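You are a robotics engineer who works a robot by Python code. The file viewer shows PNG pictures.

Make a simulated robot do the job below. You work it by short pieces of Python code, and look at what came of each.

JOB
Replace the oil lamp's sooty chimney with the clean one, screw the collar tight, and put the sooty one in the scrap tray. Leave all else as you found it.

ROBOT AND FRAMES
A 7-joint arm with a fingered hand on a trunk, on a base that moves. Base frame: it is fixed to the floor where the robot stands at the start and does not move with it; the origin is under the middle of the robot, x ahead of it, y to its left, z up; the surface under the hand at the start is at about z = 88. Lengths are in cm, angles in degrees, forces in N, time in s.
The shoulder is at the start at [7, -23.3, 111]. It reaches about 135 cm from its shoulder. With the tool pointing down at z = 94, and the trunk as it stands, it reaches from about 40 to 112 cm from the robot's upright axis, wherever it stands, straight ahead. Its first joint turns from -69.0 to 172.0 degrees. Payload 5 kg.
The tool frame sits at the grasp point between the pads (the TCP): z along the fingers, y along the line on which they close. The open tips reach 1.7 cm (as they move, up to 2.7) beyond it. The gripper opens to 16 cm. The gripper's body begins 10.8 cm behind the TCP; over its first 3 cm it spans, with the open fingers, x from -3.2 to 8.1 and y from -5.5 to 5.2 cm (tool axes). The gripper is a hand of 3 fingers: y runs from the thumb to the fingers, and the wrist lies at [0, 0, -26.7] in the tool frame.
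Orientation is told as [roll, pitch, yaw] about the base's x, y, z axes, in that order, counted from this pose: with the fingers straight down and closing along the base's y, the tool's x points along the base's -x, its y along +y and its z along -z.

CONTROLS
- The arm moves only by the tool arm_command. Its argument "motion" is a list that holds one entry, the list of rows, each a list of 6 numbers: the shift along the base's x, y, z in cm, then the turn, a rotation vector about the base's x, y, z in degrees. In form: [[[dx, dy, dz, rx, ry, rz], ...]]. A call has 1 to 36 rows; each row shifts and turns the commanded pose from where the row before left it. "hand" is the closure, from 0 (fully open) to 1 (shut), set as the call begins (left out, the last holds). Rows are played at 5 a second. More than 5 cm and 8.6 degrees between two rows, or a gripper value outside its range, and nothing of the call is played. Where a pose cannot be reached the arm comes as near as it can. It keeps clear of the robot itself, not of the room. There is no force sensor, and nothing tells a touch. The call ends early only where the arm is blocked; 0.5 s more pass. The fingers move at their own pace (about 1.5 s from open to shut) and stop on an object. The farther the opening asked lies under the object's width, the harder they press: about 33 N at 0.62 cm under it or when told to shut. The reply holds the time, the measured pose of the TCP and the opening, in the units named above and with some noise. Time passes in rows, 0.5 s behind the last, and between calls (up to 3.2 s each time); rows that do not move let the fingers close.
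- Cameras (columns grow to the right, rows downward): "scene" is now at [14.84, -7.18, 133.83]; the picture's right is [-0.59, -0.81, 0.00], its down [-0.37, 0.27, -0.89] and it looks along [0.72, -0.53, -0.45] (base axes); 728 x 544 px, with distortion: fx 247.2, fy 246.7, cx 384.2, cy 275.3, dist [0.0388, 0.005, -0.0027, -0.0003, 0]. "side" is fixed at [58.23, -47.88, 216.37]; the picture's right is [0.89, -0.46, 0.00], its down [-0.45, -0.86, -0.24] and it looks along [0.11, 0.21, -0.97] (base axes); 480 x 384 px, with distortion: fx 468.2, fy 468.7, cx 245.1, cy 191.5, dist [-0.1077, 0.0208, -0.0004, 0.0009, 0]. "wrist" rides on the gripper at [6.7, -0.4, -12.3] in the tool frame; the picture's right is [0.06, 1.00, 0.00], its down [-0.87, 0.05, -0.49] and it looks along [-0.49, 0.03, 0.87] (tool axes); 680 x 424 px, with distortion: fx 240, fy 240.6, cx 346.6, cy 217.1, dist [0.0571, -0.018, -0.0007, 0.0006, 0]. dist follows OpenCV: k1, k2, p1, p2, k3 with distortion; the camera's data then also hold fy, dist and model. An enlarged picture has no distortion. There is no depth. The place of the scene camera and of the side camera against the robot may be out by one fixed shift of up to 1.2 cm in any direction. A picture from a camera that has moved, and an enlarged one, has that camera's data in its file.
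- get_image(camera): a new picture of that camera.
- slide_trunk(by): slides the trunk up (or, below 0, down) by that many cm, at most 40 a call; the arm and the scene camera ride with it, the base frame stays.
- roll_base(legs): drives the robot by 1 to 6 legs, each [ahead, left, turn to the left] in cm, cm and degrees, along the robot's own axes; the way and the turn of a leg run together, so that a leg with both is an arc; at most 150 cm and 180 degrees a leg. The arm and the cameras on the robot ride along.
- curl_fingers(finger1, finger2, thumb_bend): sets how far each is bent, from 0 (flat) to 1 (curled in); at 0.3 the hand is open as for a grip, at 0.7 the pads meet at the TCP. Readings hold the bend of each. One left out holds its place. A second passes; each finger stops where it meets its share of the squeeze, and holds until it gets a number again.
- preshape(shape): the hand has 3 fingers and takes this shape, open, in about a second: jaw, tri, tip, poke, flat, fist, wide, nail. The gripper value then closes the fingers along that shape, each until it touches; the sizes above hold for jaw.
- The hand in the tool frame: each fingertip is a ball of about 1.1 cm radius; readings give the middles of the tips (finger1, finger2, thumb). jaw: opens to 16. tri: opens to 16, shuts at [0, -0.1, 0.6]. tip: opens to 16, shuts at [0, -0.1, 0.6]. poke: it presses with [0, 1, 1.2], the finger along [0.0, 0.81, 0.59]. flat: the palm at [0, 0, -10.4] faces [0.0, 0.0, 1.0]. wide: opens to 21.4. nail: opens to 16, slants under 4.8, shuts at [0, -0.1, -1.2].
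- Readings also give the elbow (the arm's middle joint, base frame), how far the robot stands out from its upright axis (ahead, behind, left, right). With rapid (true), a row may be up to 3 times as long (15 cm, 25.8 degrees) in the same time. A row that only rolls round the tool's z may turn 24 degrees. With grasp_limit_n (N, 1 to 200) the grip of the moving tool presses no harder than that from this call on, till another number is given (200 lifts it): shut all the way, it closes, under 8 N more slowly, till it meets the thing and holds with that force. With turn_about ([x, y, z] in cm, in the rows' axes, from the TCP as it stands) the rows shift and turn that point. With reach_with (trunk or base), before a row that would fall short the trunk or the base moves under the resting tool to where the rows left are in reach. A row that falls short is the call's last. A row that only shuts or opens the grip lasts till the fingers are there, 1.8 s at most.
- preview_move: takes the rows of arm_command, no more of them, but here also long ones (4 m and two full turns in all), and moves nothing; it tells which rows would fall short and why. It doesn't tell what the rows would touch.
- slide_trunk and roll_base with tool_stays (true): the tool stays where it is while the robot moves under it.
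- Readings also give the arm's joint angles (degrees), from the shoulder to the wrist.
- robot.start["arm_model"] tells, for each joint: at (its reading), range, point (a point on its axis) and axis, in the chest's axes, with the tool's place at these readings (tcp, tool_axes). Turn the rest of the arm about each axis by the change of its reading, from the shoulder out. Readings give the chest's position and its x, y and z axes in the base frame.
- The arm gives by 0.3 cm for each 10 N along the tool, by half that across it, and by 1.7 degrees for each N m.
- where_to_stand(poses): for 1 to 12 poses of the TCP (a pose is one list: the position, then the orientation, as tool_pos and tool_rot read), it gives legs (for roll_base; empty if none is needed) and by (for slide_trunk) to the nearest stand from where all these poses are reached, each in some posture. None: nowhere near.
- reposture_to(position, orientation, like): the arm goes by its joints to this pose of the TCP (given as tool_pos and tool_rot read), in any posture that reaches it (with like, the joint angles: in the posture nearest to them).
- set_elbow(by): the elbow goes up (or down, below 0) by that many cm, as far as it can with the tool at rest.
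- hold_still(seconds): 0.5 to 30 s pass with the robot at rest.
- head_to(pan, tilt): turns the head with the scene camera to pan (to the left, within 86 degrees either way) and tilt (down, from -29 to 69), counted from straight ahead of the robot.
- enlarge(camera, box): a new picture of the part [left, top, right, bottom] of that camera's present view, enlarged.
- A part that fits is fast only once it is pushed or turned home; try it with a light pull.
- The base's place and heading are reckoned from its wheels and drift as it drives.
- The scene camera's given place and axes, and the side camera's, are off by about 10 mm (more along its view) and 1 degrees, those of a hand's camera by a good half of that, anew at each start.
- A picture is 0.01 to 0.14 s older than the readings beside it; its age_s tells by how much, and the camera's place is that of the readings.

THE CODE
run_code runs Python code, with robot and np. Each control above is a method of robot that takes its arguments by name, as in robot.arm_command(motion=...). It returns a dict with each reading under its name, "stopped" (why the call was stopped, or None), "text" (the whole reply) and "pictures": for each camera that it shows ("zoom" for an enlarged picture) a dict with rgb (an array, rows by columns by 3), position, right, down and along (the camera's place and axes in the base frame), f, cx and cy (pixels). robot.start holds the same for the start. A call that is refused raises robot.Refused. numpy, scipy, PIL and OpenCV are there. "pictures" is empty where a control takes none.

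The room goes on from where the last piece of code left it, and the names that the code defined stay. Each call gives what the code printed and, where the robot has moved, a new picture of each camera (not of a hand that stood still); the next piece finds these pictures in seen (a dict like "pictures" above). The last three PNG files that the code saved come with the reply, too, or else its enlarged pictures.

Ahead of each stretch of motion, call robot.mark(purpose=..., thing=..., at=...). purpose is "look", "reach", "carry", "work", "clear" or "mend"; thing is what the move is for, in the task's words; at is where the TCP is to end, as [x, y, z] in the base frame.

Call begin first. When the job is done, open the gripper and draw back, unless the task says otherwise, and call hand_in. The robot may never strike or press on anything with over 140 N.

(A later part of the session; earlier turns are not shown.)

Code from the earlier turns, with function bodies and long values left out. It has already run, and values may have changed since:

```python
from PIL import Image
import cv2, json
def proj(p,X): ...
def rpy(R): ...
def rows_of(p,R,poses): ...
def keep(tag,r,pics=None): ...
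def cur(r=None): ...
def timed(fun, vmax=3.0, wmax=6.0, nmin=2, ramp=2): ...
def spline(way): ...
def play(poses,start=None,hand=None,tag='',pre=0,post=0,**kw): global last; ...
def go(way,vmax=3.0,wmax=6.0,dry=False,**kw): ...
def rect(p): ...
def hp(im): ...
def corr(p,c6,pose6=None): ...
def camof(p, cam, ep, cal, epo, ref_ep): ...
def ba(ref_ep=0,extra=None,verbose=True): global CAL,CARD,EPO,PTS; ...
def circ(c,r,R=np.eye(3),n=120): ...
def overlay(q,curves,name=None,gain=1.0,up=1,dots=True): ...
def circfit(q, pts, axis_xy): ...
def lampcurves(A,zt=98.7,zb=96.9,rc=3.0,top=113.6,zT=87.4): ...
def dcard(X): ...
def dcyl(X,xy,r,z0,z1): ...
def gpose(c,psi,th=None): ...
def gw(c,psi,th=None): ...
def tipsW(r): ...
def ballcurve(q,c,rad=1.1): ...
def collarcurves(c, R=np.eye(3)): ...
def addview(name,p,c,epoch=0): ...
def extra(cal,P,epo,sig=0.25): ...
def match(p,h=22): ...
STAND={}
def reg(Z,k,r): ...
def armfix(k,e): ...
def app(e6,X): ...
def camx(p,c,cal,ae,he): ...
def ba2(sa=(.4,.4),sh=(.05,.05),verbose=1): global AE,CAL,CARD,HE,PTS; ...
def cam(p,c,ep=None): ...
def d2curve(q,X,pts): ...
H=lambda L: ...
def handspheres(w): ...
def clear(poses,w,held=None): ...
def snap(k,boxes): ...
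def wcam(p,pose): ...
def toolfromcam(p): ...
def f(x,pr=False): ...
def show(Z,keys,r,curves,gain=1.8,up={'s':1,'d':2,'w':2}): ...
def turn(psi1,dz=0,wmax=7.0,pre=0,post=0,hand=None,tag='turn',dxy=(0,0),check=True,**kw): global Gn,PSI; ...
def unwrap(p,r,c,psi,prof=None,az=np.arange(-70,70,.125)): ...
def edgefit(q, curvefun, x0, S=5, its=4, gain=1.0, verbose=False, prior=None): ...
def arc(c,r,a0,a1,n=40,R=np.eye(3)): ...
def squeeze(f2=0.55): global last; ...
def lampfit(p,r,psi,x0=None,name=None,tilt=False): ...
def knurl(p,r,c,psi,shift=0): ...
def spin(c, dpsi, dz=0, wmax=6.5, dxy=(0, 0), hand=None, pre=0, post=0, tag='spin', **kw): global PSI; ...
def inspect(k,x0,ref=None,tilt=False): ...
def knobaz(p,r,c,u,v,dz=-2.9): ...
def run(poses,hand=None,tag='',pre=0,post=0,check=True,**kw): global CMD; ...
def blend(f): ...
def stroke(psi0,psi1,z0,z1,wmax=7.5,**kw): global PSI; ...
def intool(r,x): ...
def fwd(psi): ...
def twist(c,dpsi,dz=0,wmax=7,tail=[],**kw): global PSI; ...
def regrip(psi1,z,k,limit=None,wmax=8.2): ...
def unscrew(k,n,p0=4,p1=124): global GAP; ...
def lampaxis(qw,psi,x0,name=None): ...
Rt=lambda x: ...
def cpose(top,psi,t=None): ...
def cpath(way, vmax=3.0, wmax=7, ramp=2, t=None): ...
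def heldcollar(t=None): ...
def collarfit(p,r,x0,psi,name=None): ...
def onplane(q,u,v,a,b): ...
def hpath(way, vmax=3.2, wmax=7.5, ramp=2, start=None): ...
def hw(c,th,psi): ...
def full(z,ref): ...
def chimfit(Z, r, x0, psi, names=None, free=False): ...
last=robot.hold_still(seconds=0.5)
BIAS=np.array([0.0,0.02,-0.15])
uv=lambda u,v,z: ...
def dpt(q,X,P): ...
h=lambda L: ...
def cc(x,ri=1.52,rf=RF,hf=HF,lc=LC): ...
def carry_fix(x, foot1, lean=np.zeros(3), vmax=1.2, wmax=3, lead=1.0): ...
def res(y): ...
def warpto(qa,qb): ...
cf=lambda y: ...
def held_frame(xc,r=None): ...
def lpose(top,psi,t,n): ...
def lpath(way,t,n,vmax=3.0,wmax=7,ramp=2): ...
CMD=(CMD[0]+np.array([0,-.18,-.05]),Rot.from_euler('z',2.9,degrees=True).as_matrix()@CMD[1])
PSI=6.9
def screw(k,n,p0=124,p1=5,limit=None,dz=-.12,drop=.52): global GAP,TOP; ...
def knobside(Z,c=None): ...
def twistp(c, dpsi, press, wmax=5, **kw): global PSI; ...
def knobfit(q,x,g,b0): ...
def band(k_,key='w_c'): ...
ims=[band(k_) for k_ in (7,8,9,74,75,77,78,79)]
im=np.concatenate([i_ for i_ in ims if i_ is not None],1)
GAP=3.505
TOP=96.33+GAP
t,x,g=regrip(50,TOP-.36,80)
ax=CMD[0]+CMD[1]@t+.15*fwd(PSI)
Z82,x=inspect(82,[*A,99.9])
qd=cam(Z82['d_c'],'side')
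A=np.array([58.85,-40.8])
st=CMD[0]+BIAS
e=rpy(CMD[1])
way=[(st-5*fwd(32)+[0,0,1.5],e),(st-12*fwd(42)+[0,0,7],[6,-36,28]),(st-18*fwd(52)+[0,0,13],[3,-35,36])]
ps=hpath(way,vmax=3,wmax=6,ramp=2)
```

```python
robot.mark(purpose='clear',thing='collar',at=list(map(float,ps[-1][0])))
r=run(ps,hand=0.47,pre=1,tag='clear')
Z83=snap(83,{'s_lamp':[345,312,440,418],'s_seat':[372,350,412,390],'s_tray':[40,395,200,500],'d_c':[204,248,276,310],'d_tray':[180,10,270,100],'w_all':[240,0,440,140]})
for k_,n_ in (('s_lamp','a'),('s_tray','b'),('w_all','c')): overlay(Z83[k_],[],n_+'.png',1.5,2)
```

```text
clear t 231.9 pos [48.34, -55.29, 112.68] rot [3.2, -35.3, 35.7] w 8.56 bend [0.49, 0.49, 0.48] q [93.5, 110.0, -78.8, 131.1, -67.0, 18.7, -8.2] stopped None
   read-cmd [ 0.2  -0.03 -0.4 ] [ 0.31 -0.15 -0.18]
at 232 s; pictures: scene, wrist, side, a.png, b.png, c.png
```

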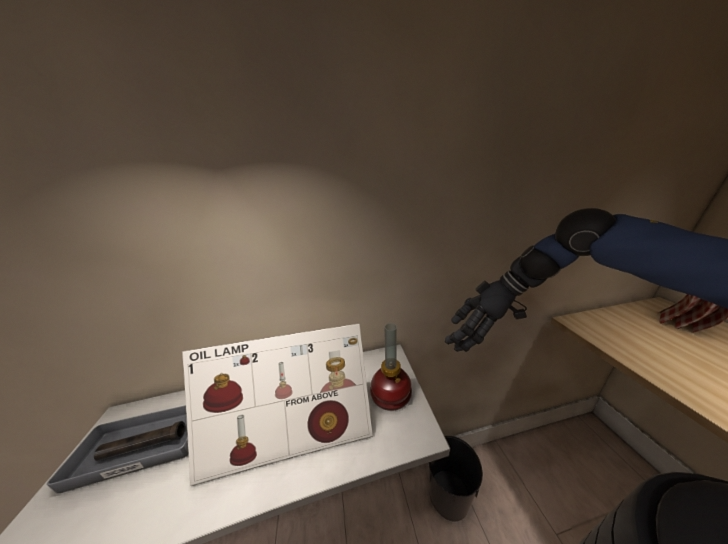

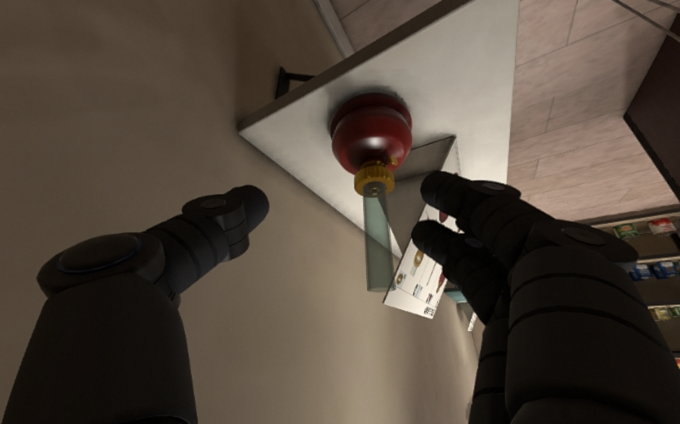

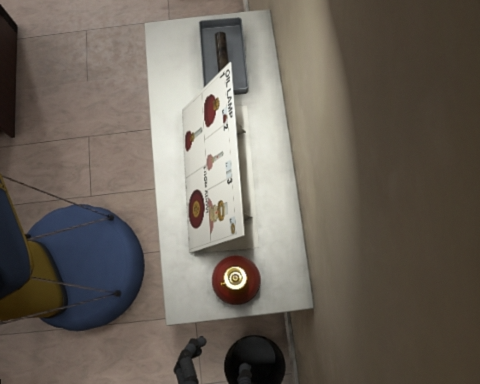

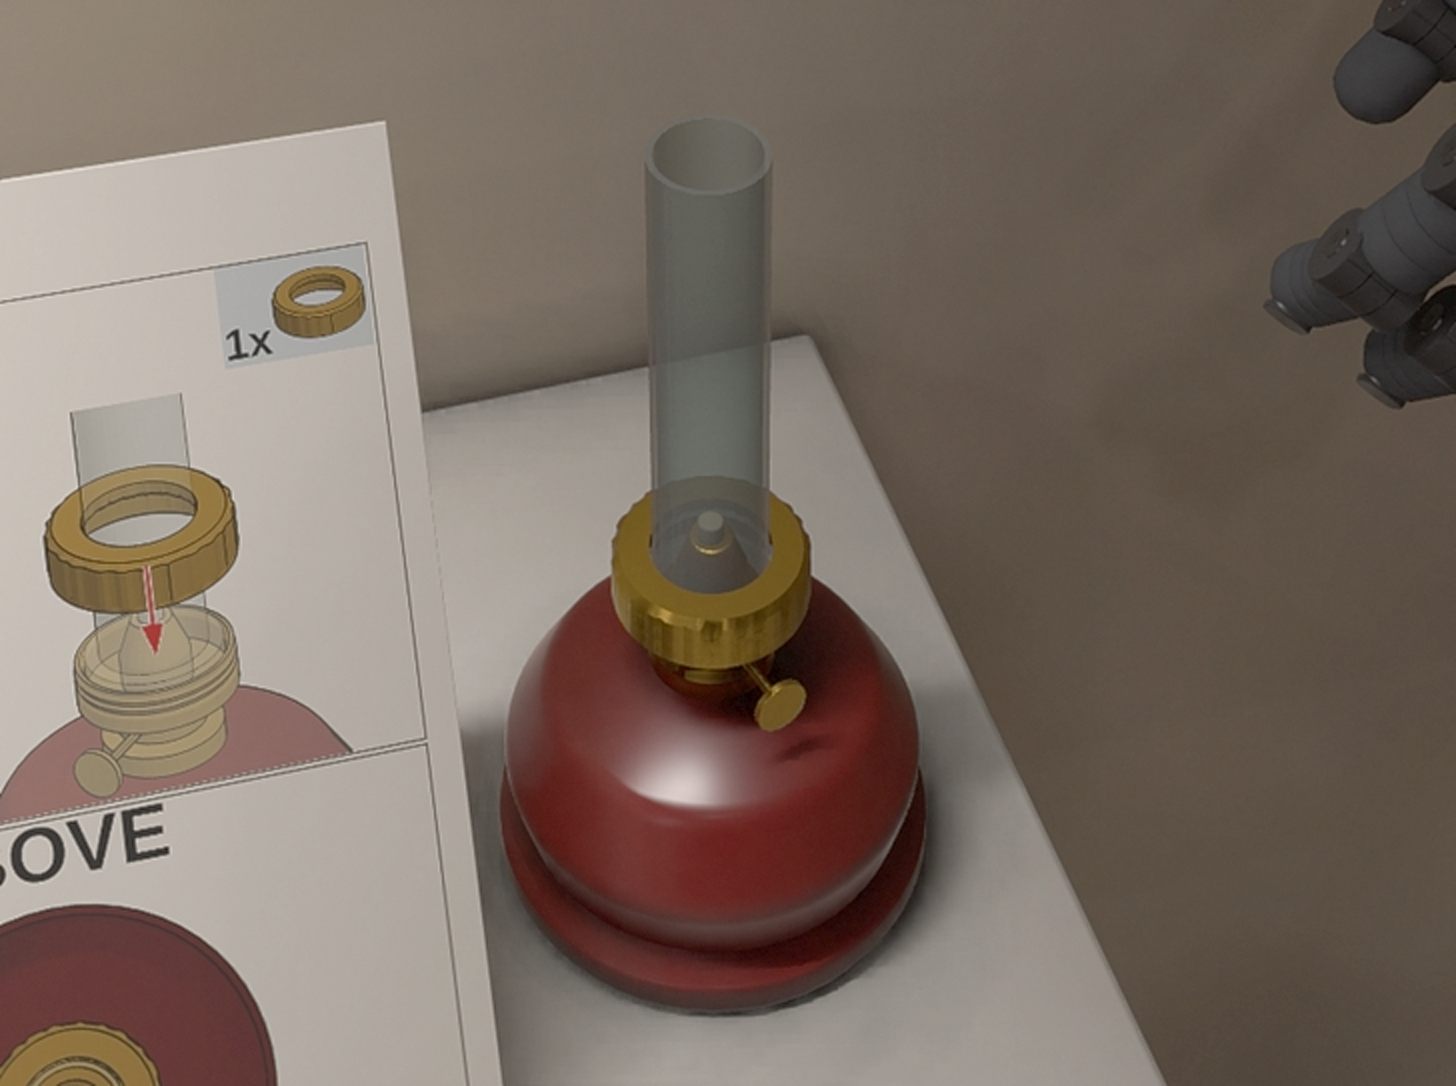

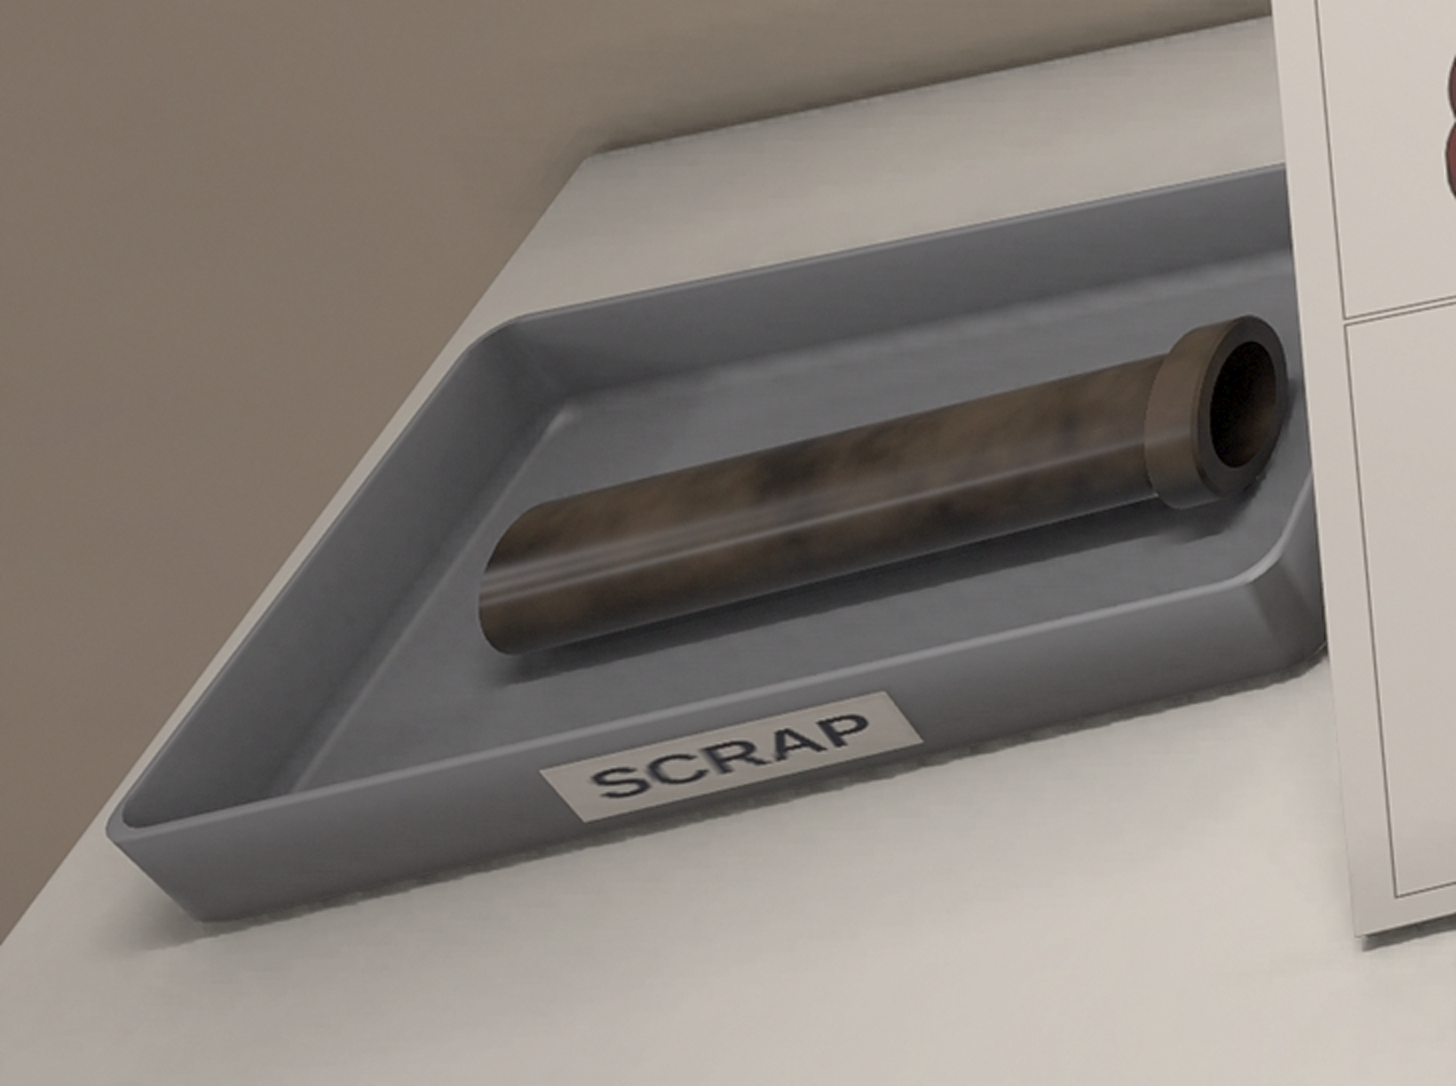

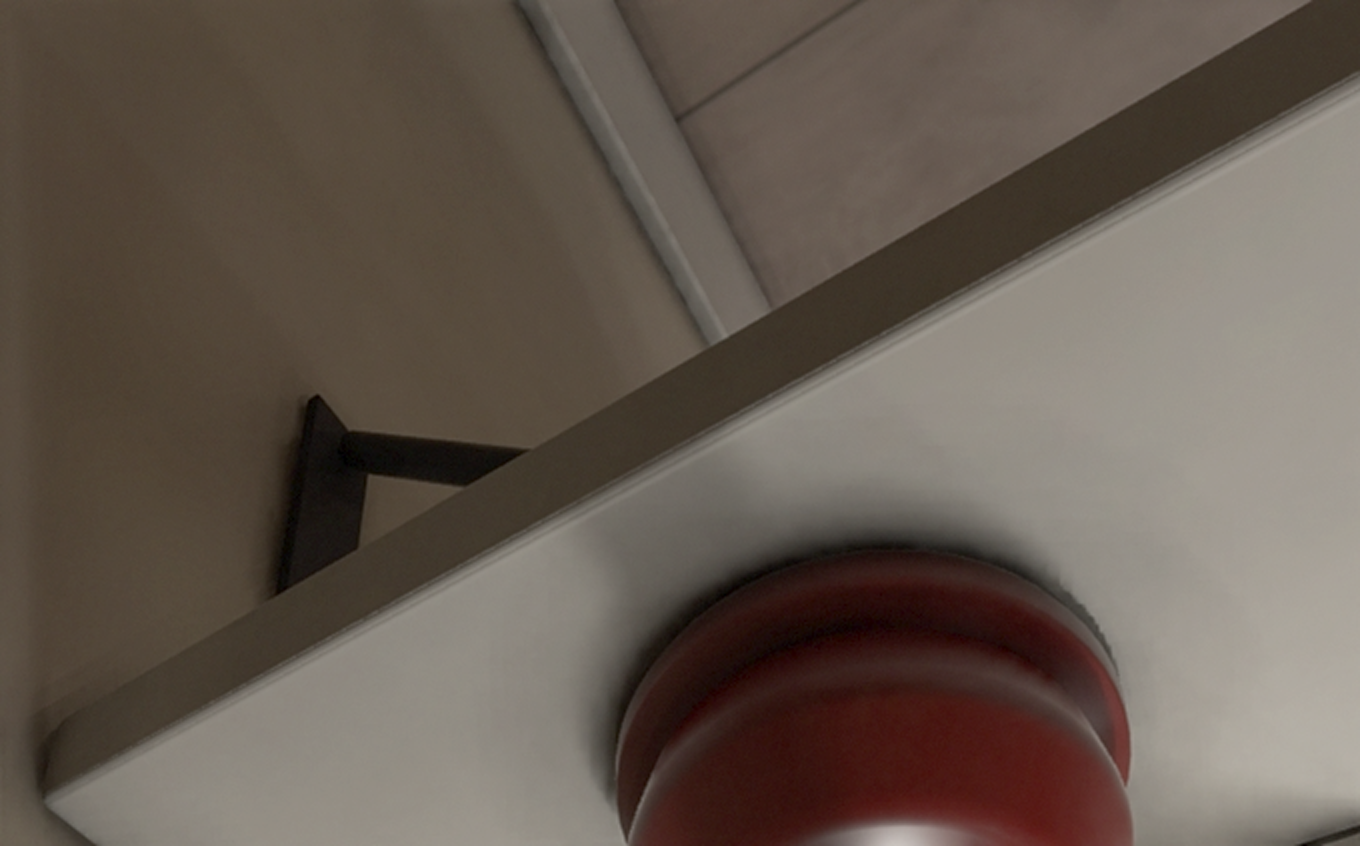

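```python
a_=robot.start['pictures']['side']['rgb'];b_=robot.get_image(camera='side')['pictures']['side']['rgb']
Image.fromarray(cv2.resize(np.concatenate([a_[:,100:360],b_[:,100:360]],1),None,fx=2.5,fy=2.5,interpolation=cv2.INTER_CUBIC)).save('a.png')
Z84=snap(84,{'w_lamp':[335,145,415,205],'d_c':[214,258,266,300]})
q=wcam(Z84['w_lamp'],cur());ps_=np.degrees(np.arctan2(A[1]-q['position'][1],A[0]-q['position'][0]))
GAP=3.5;x,g=lampfit(Z84['w_lamp'],last,round(ps_),[*A,99.8],'b.png')
im=np.concatenate([Z82['d_c']['rgb'],Z84['d_c']['rgb']],1);Image.fromarray(cv2.resize(im,None,fx=1.5,fy=1.5,interpolation=cv2.INTER_CUBIC)).save('c.png')
print('lamp moved',np.linalg.norm(A-[59.40,-42.30]).round(2))
```

```text
rms 0.2
rms 0.23
48 [ 58.54 -41.02 100.17] top-neck 3.489
lamp moved 1.6
at 232 s; pictures: a.png, b.png, c.png
```

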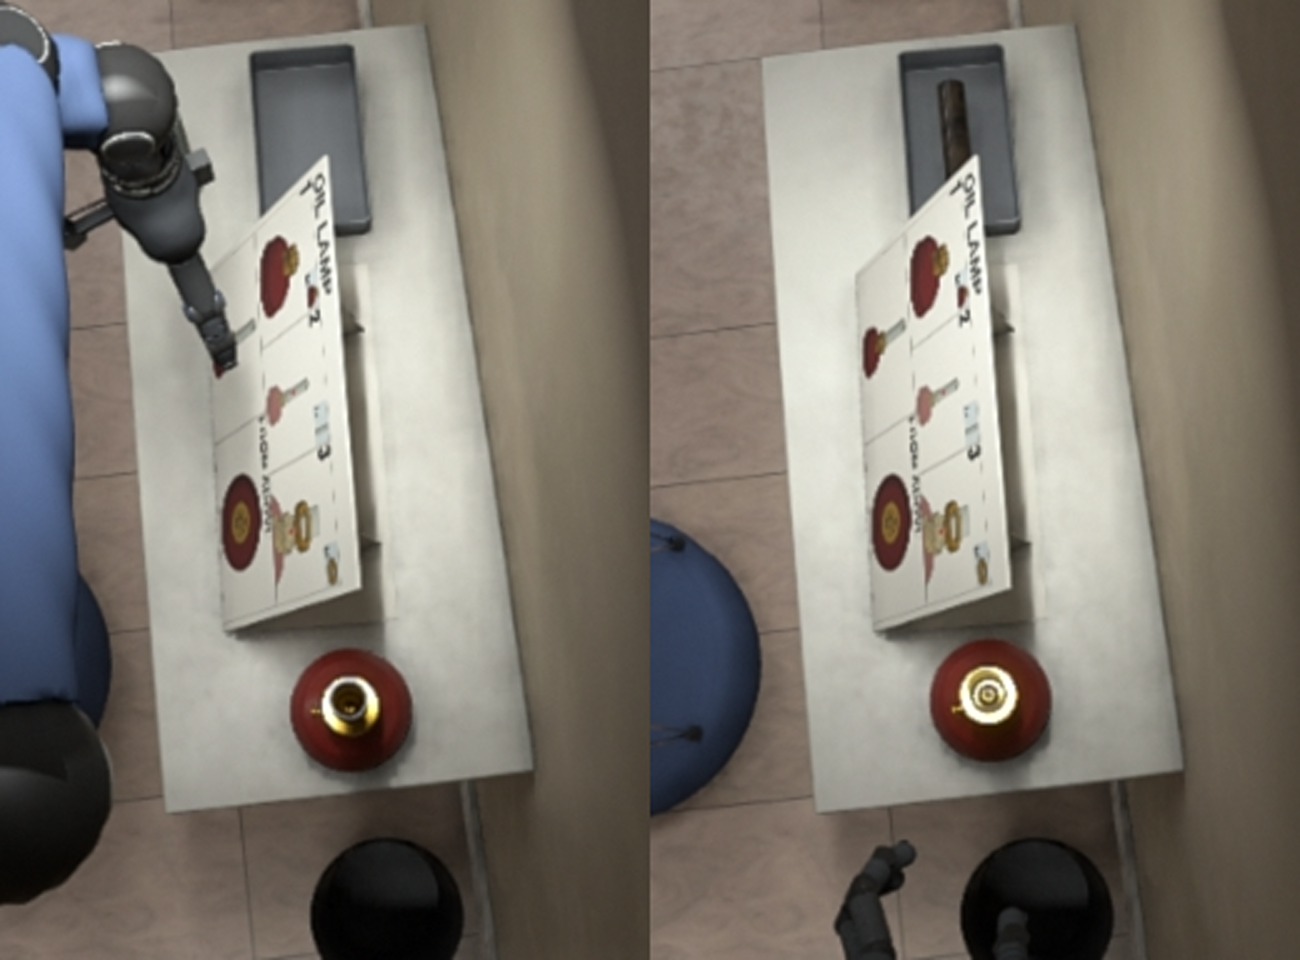

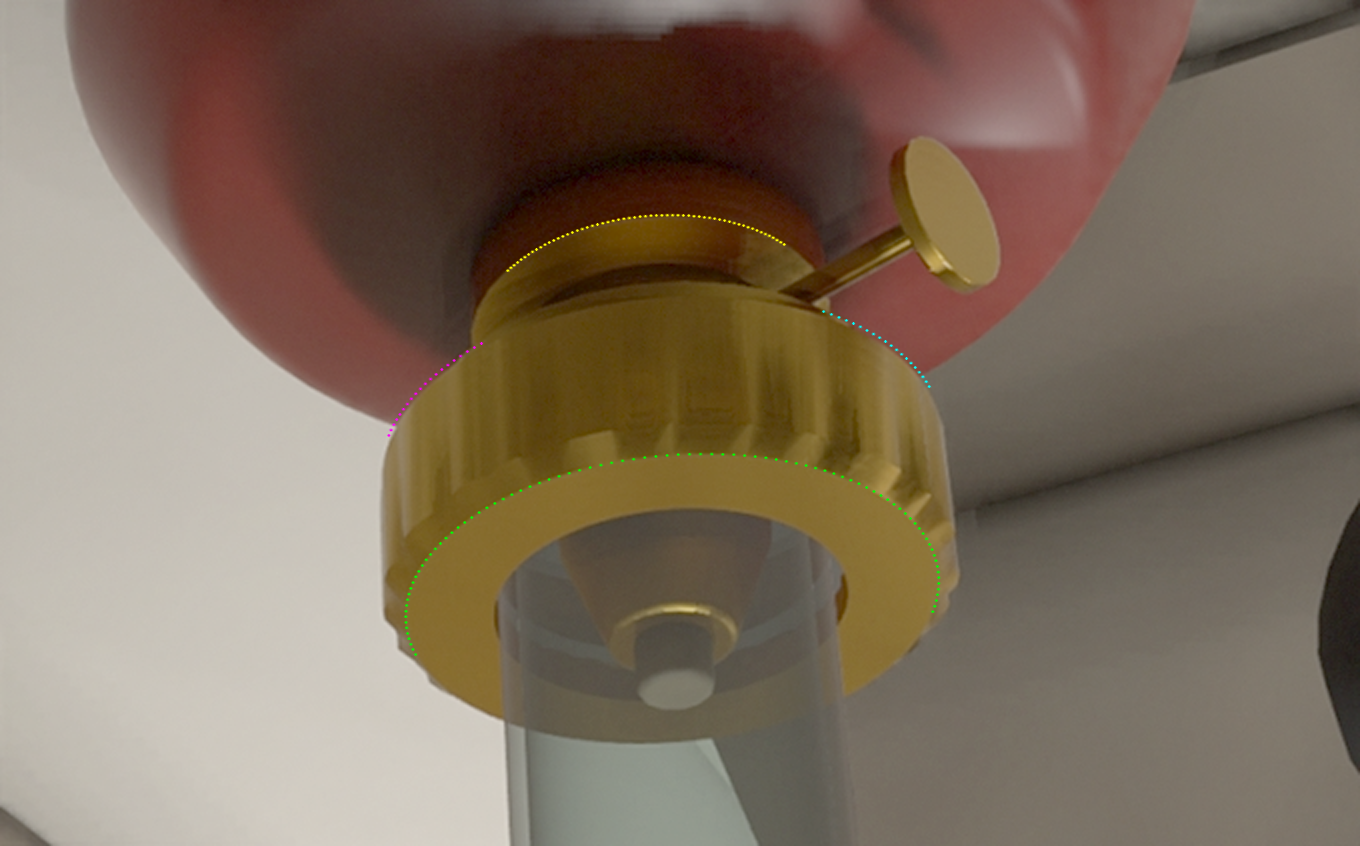

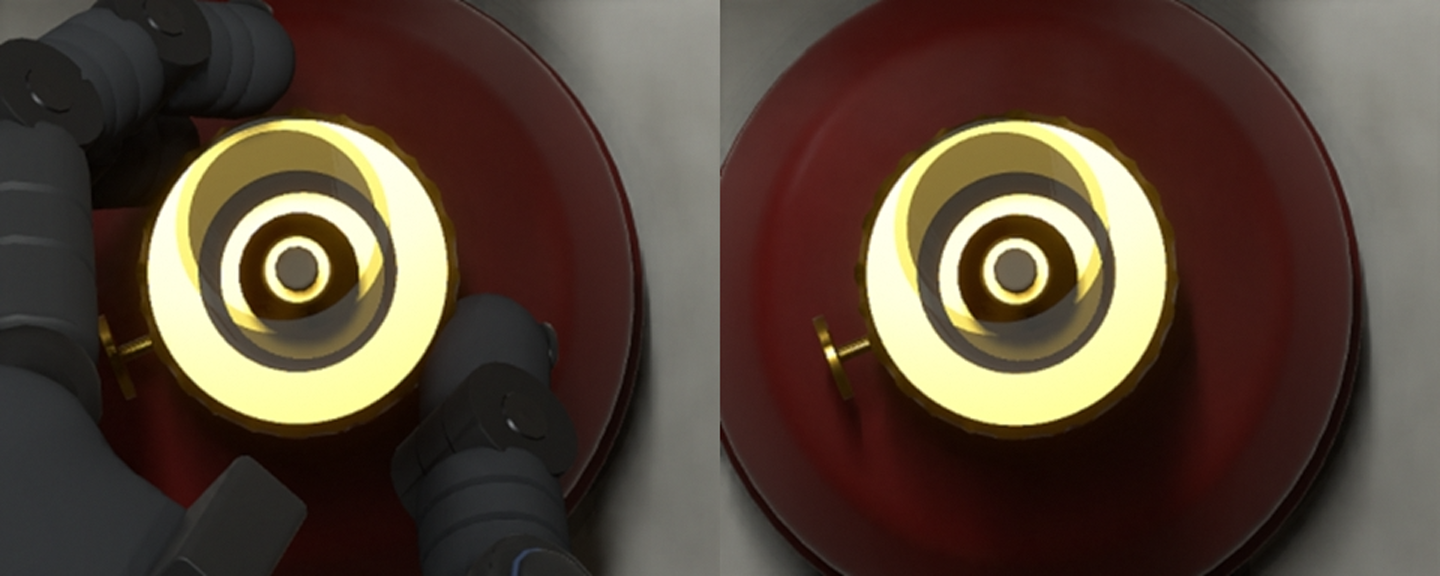

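Request:
hand_in()

```text
Handed in.
```

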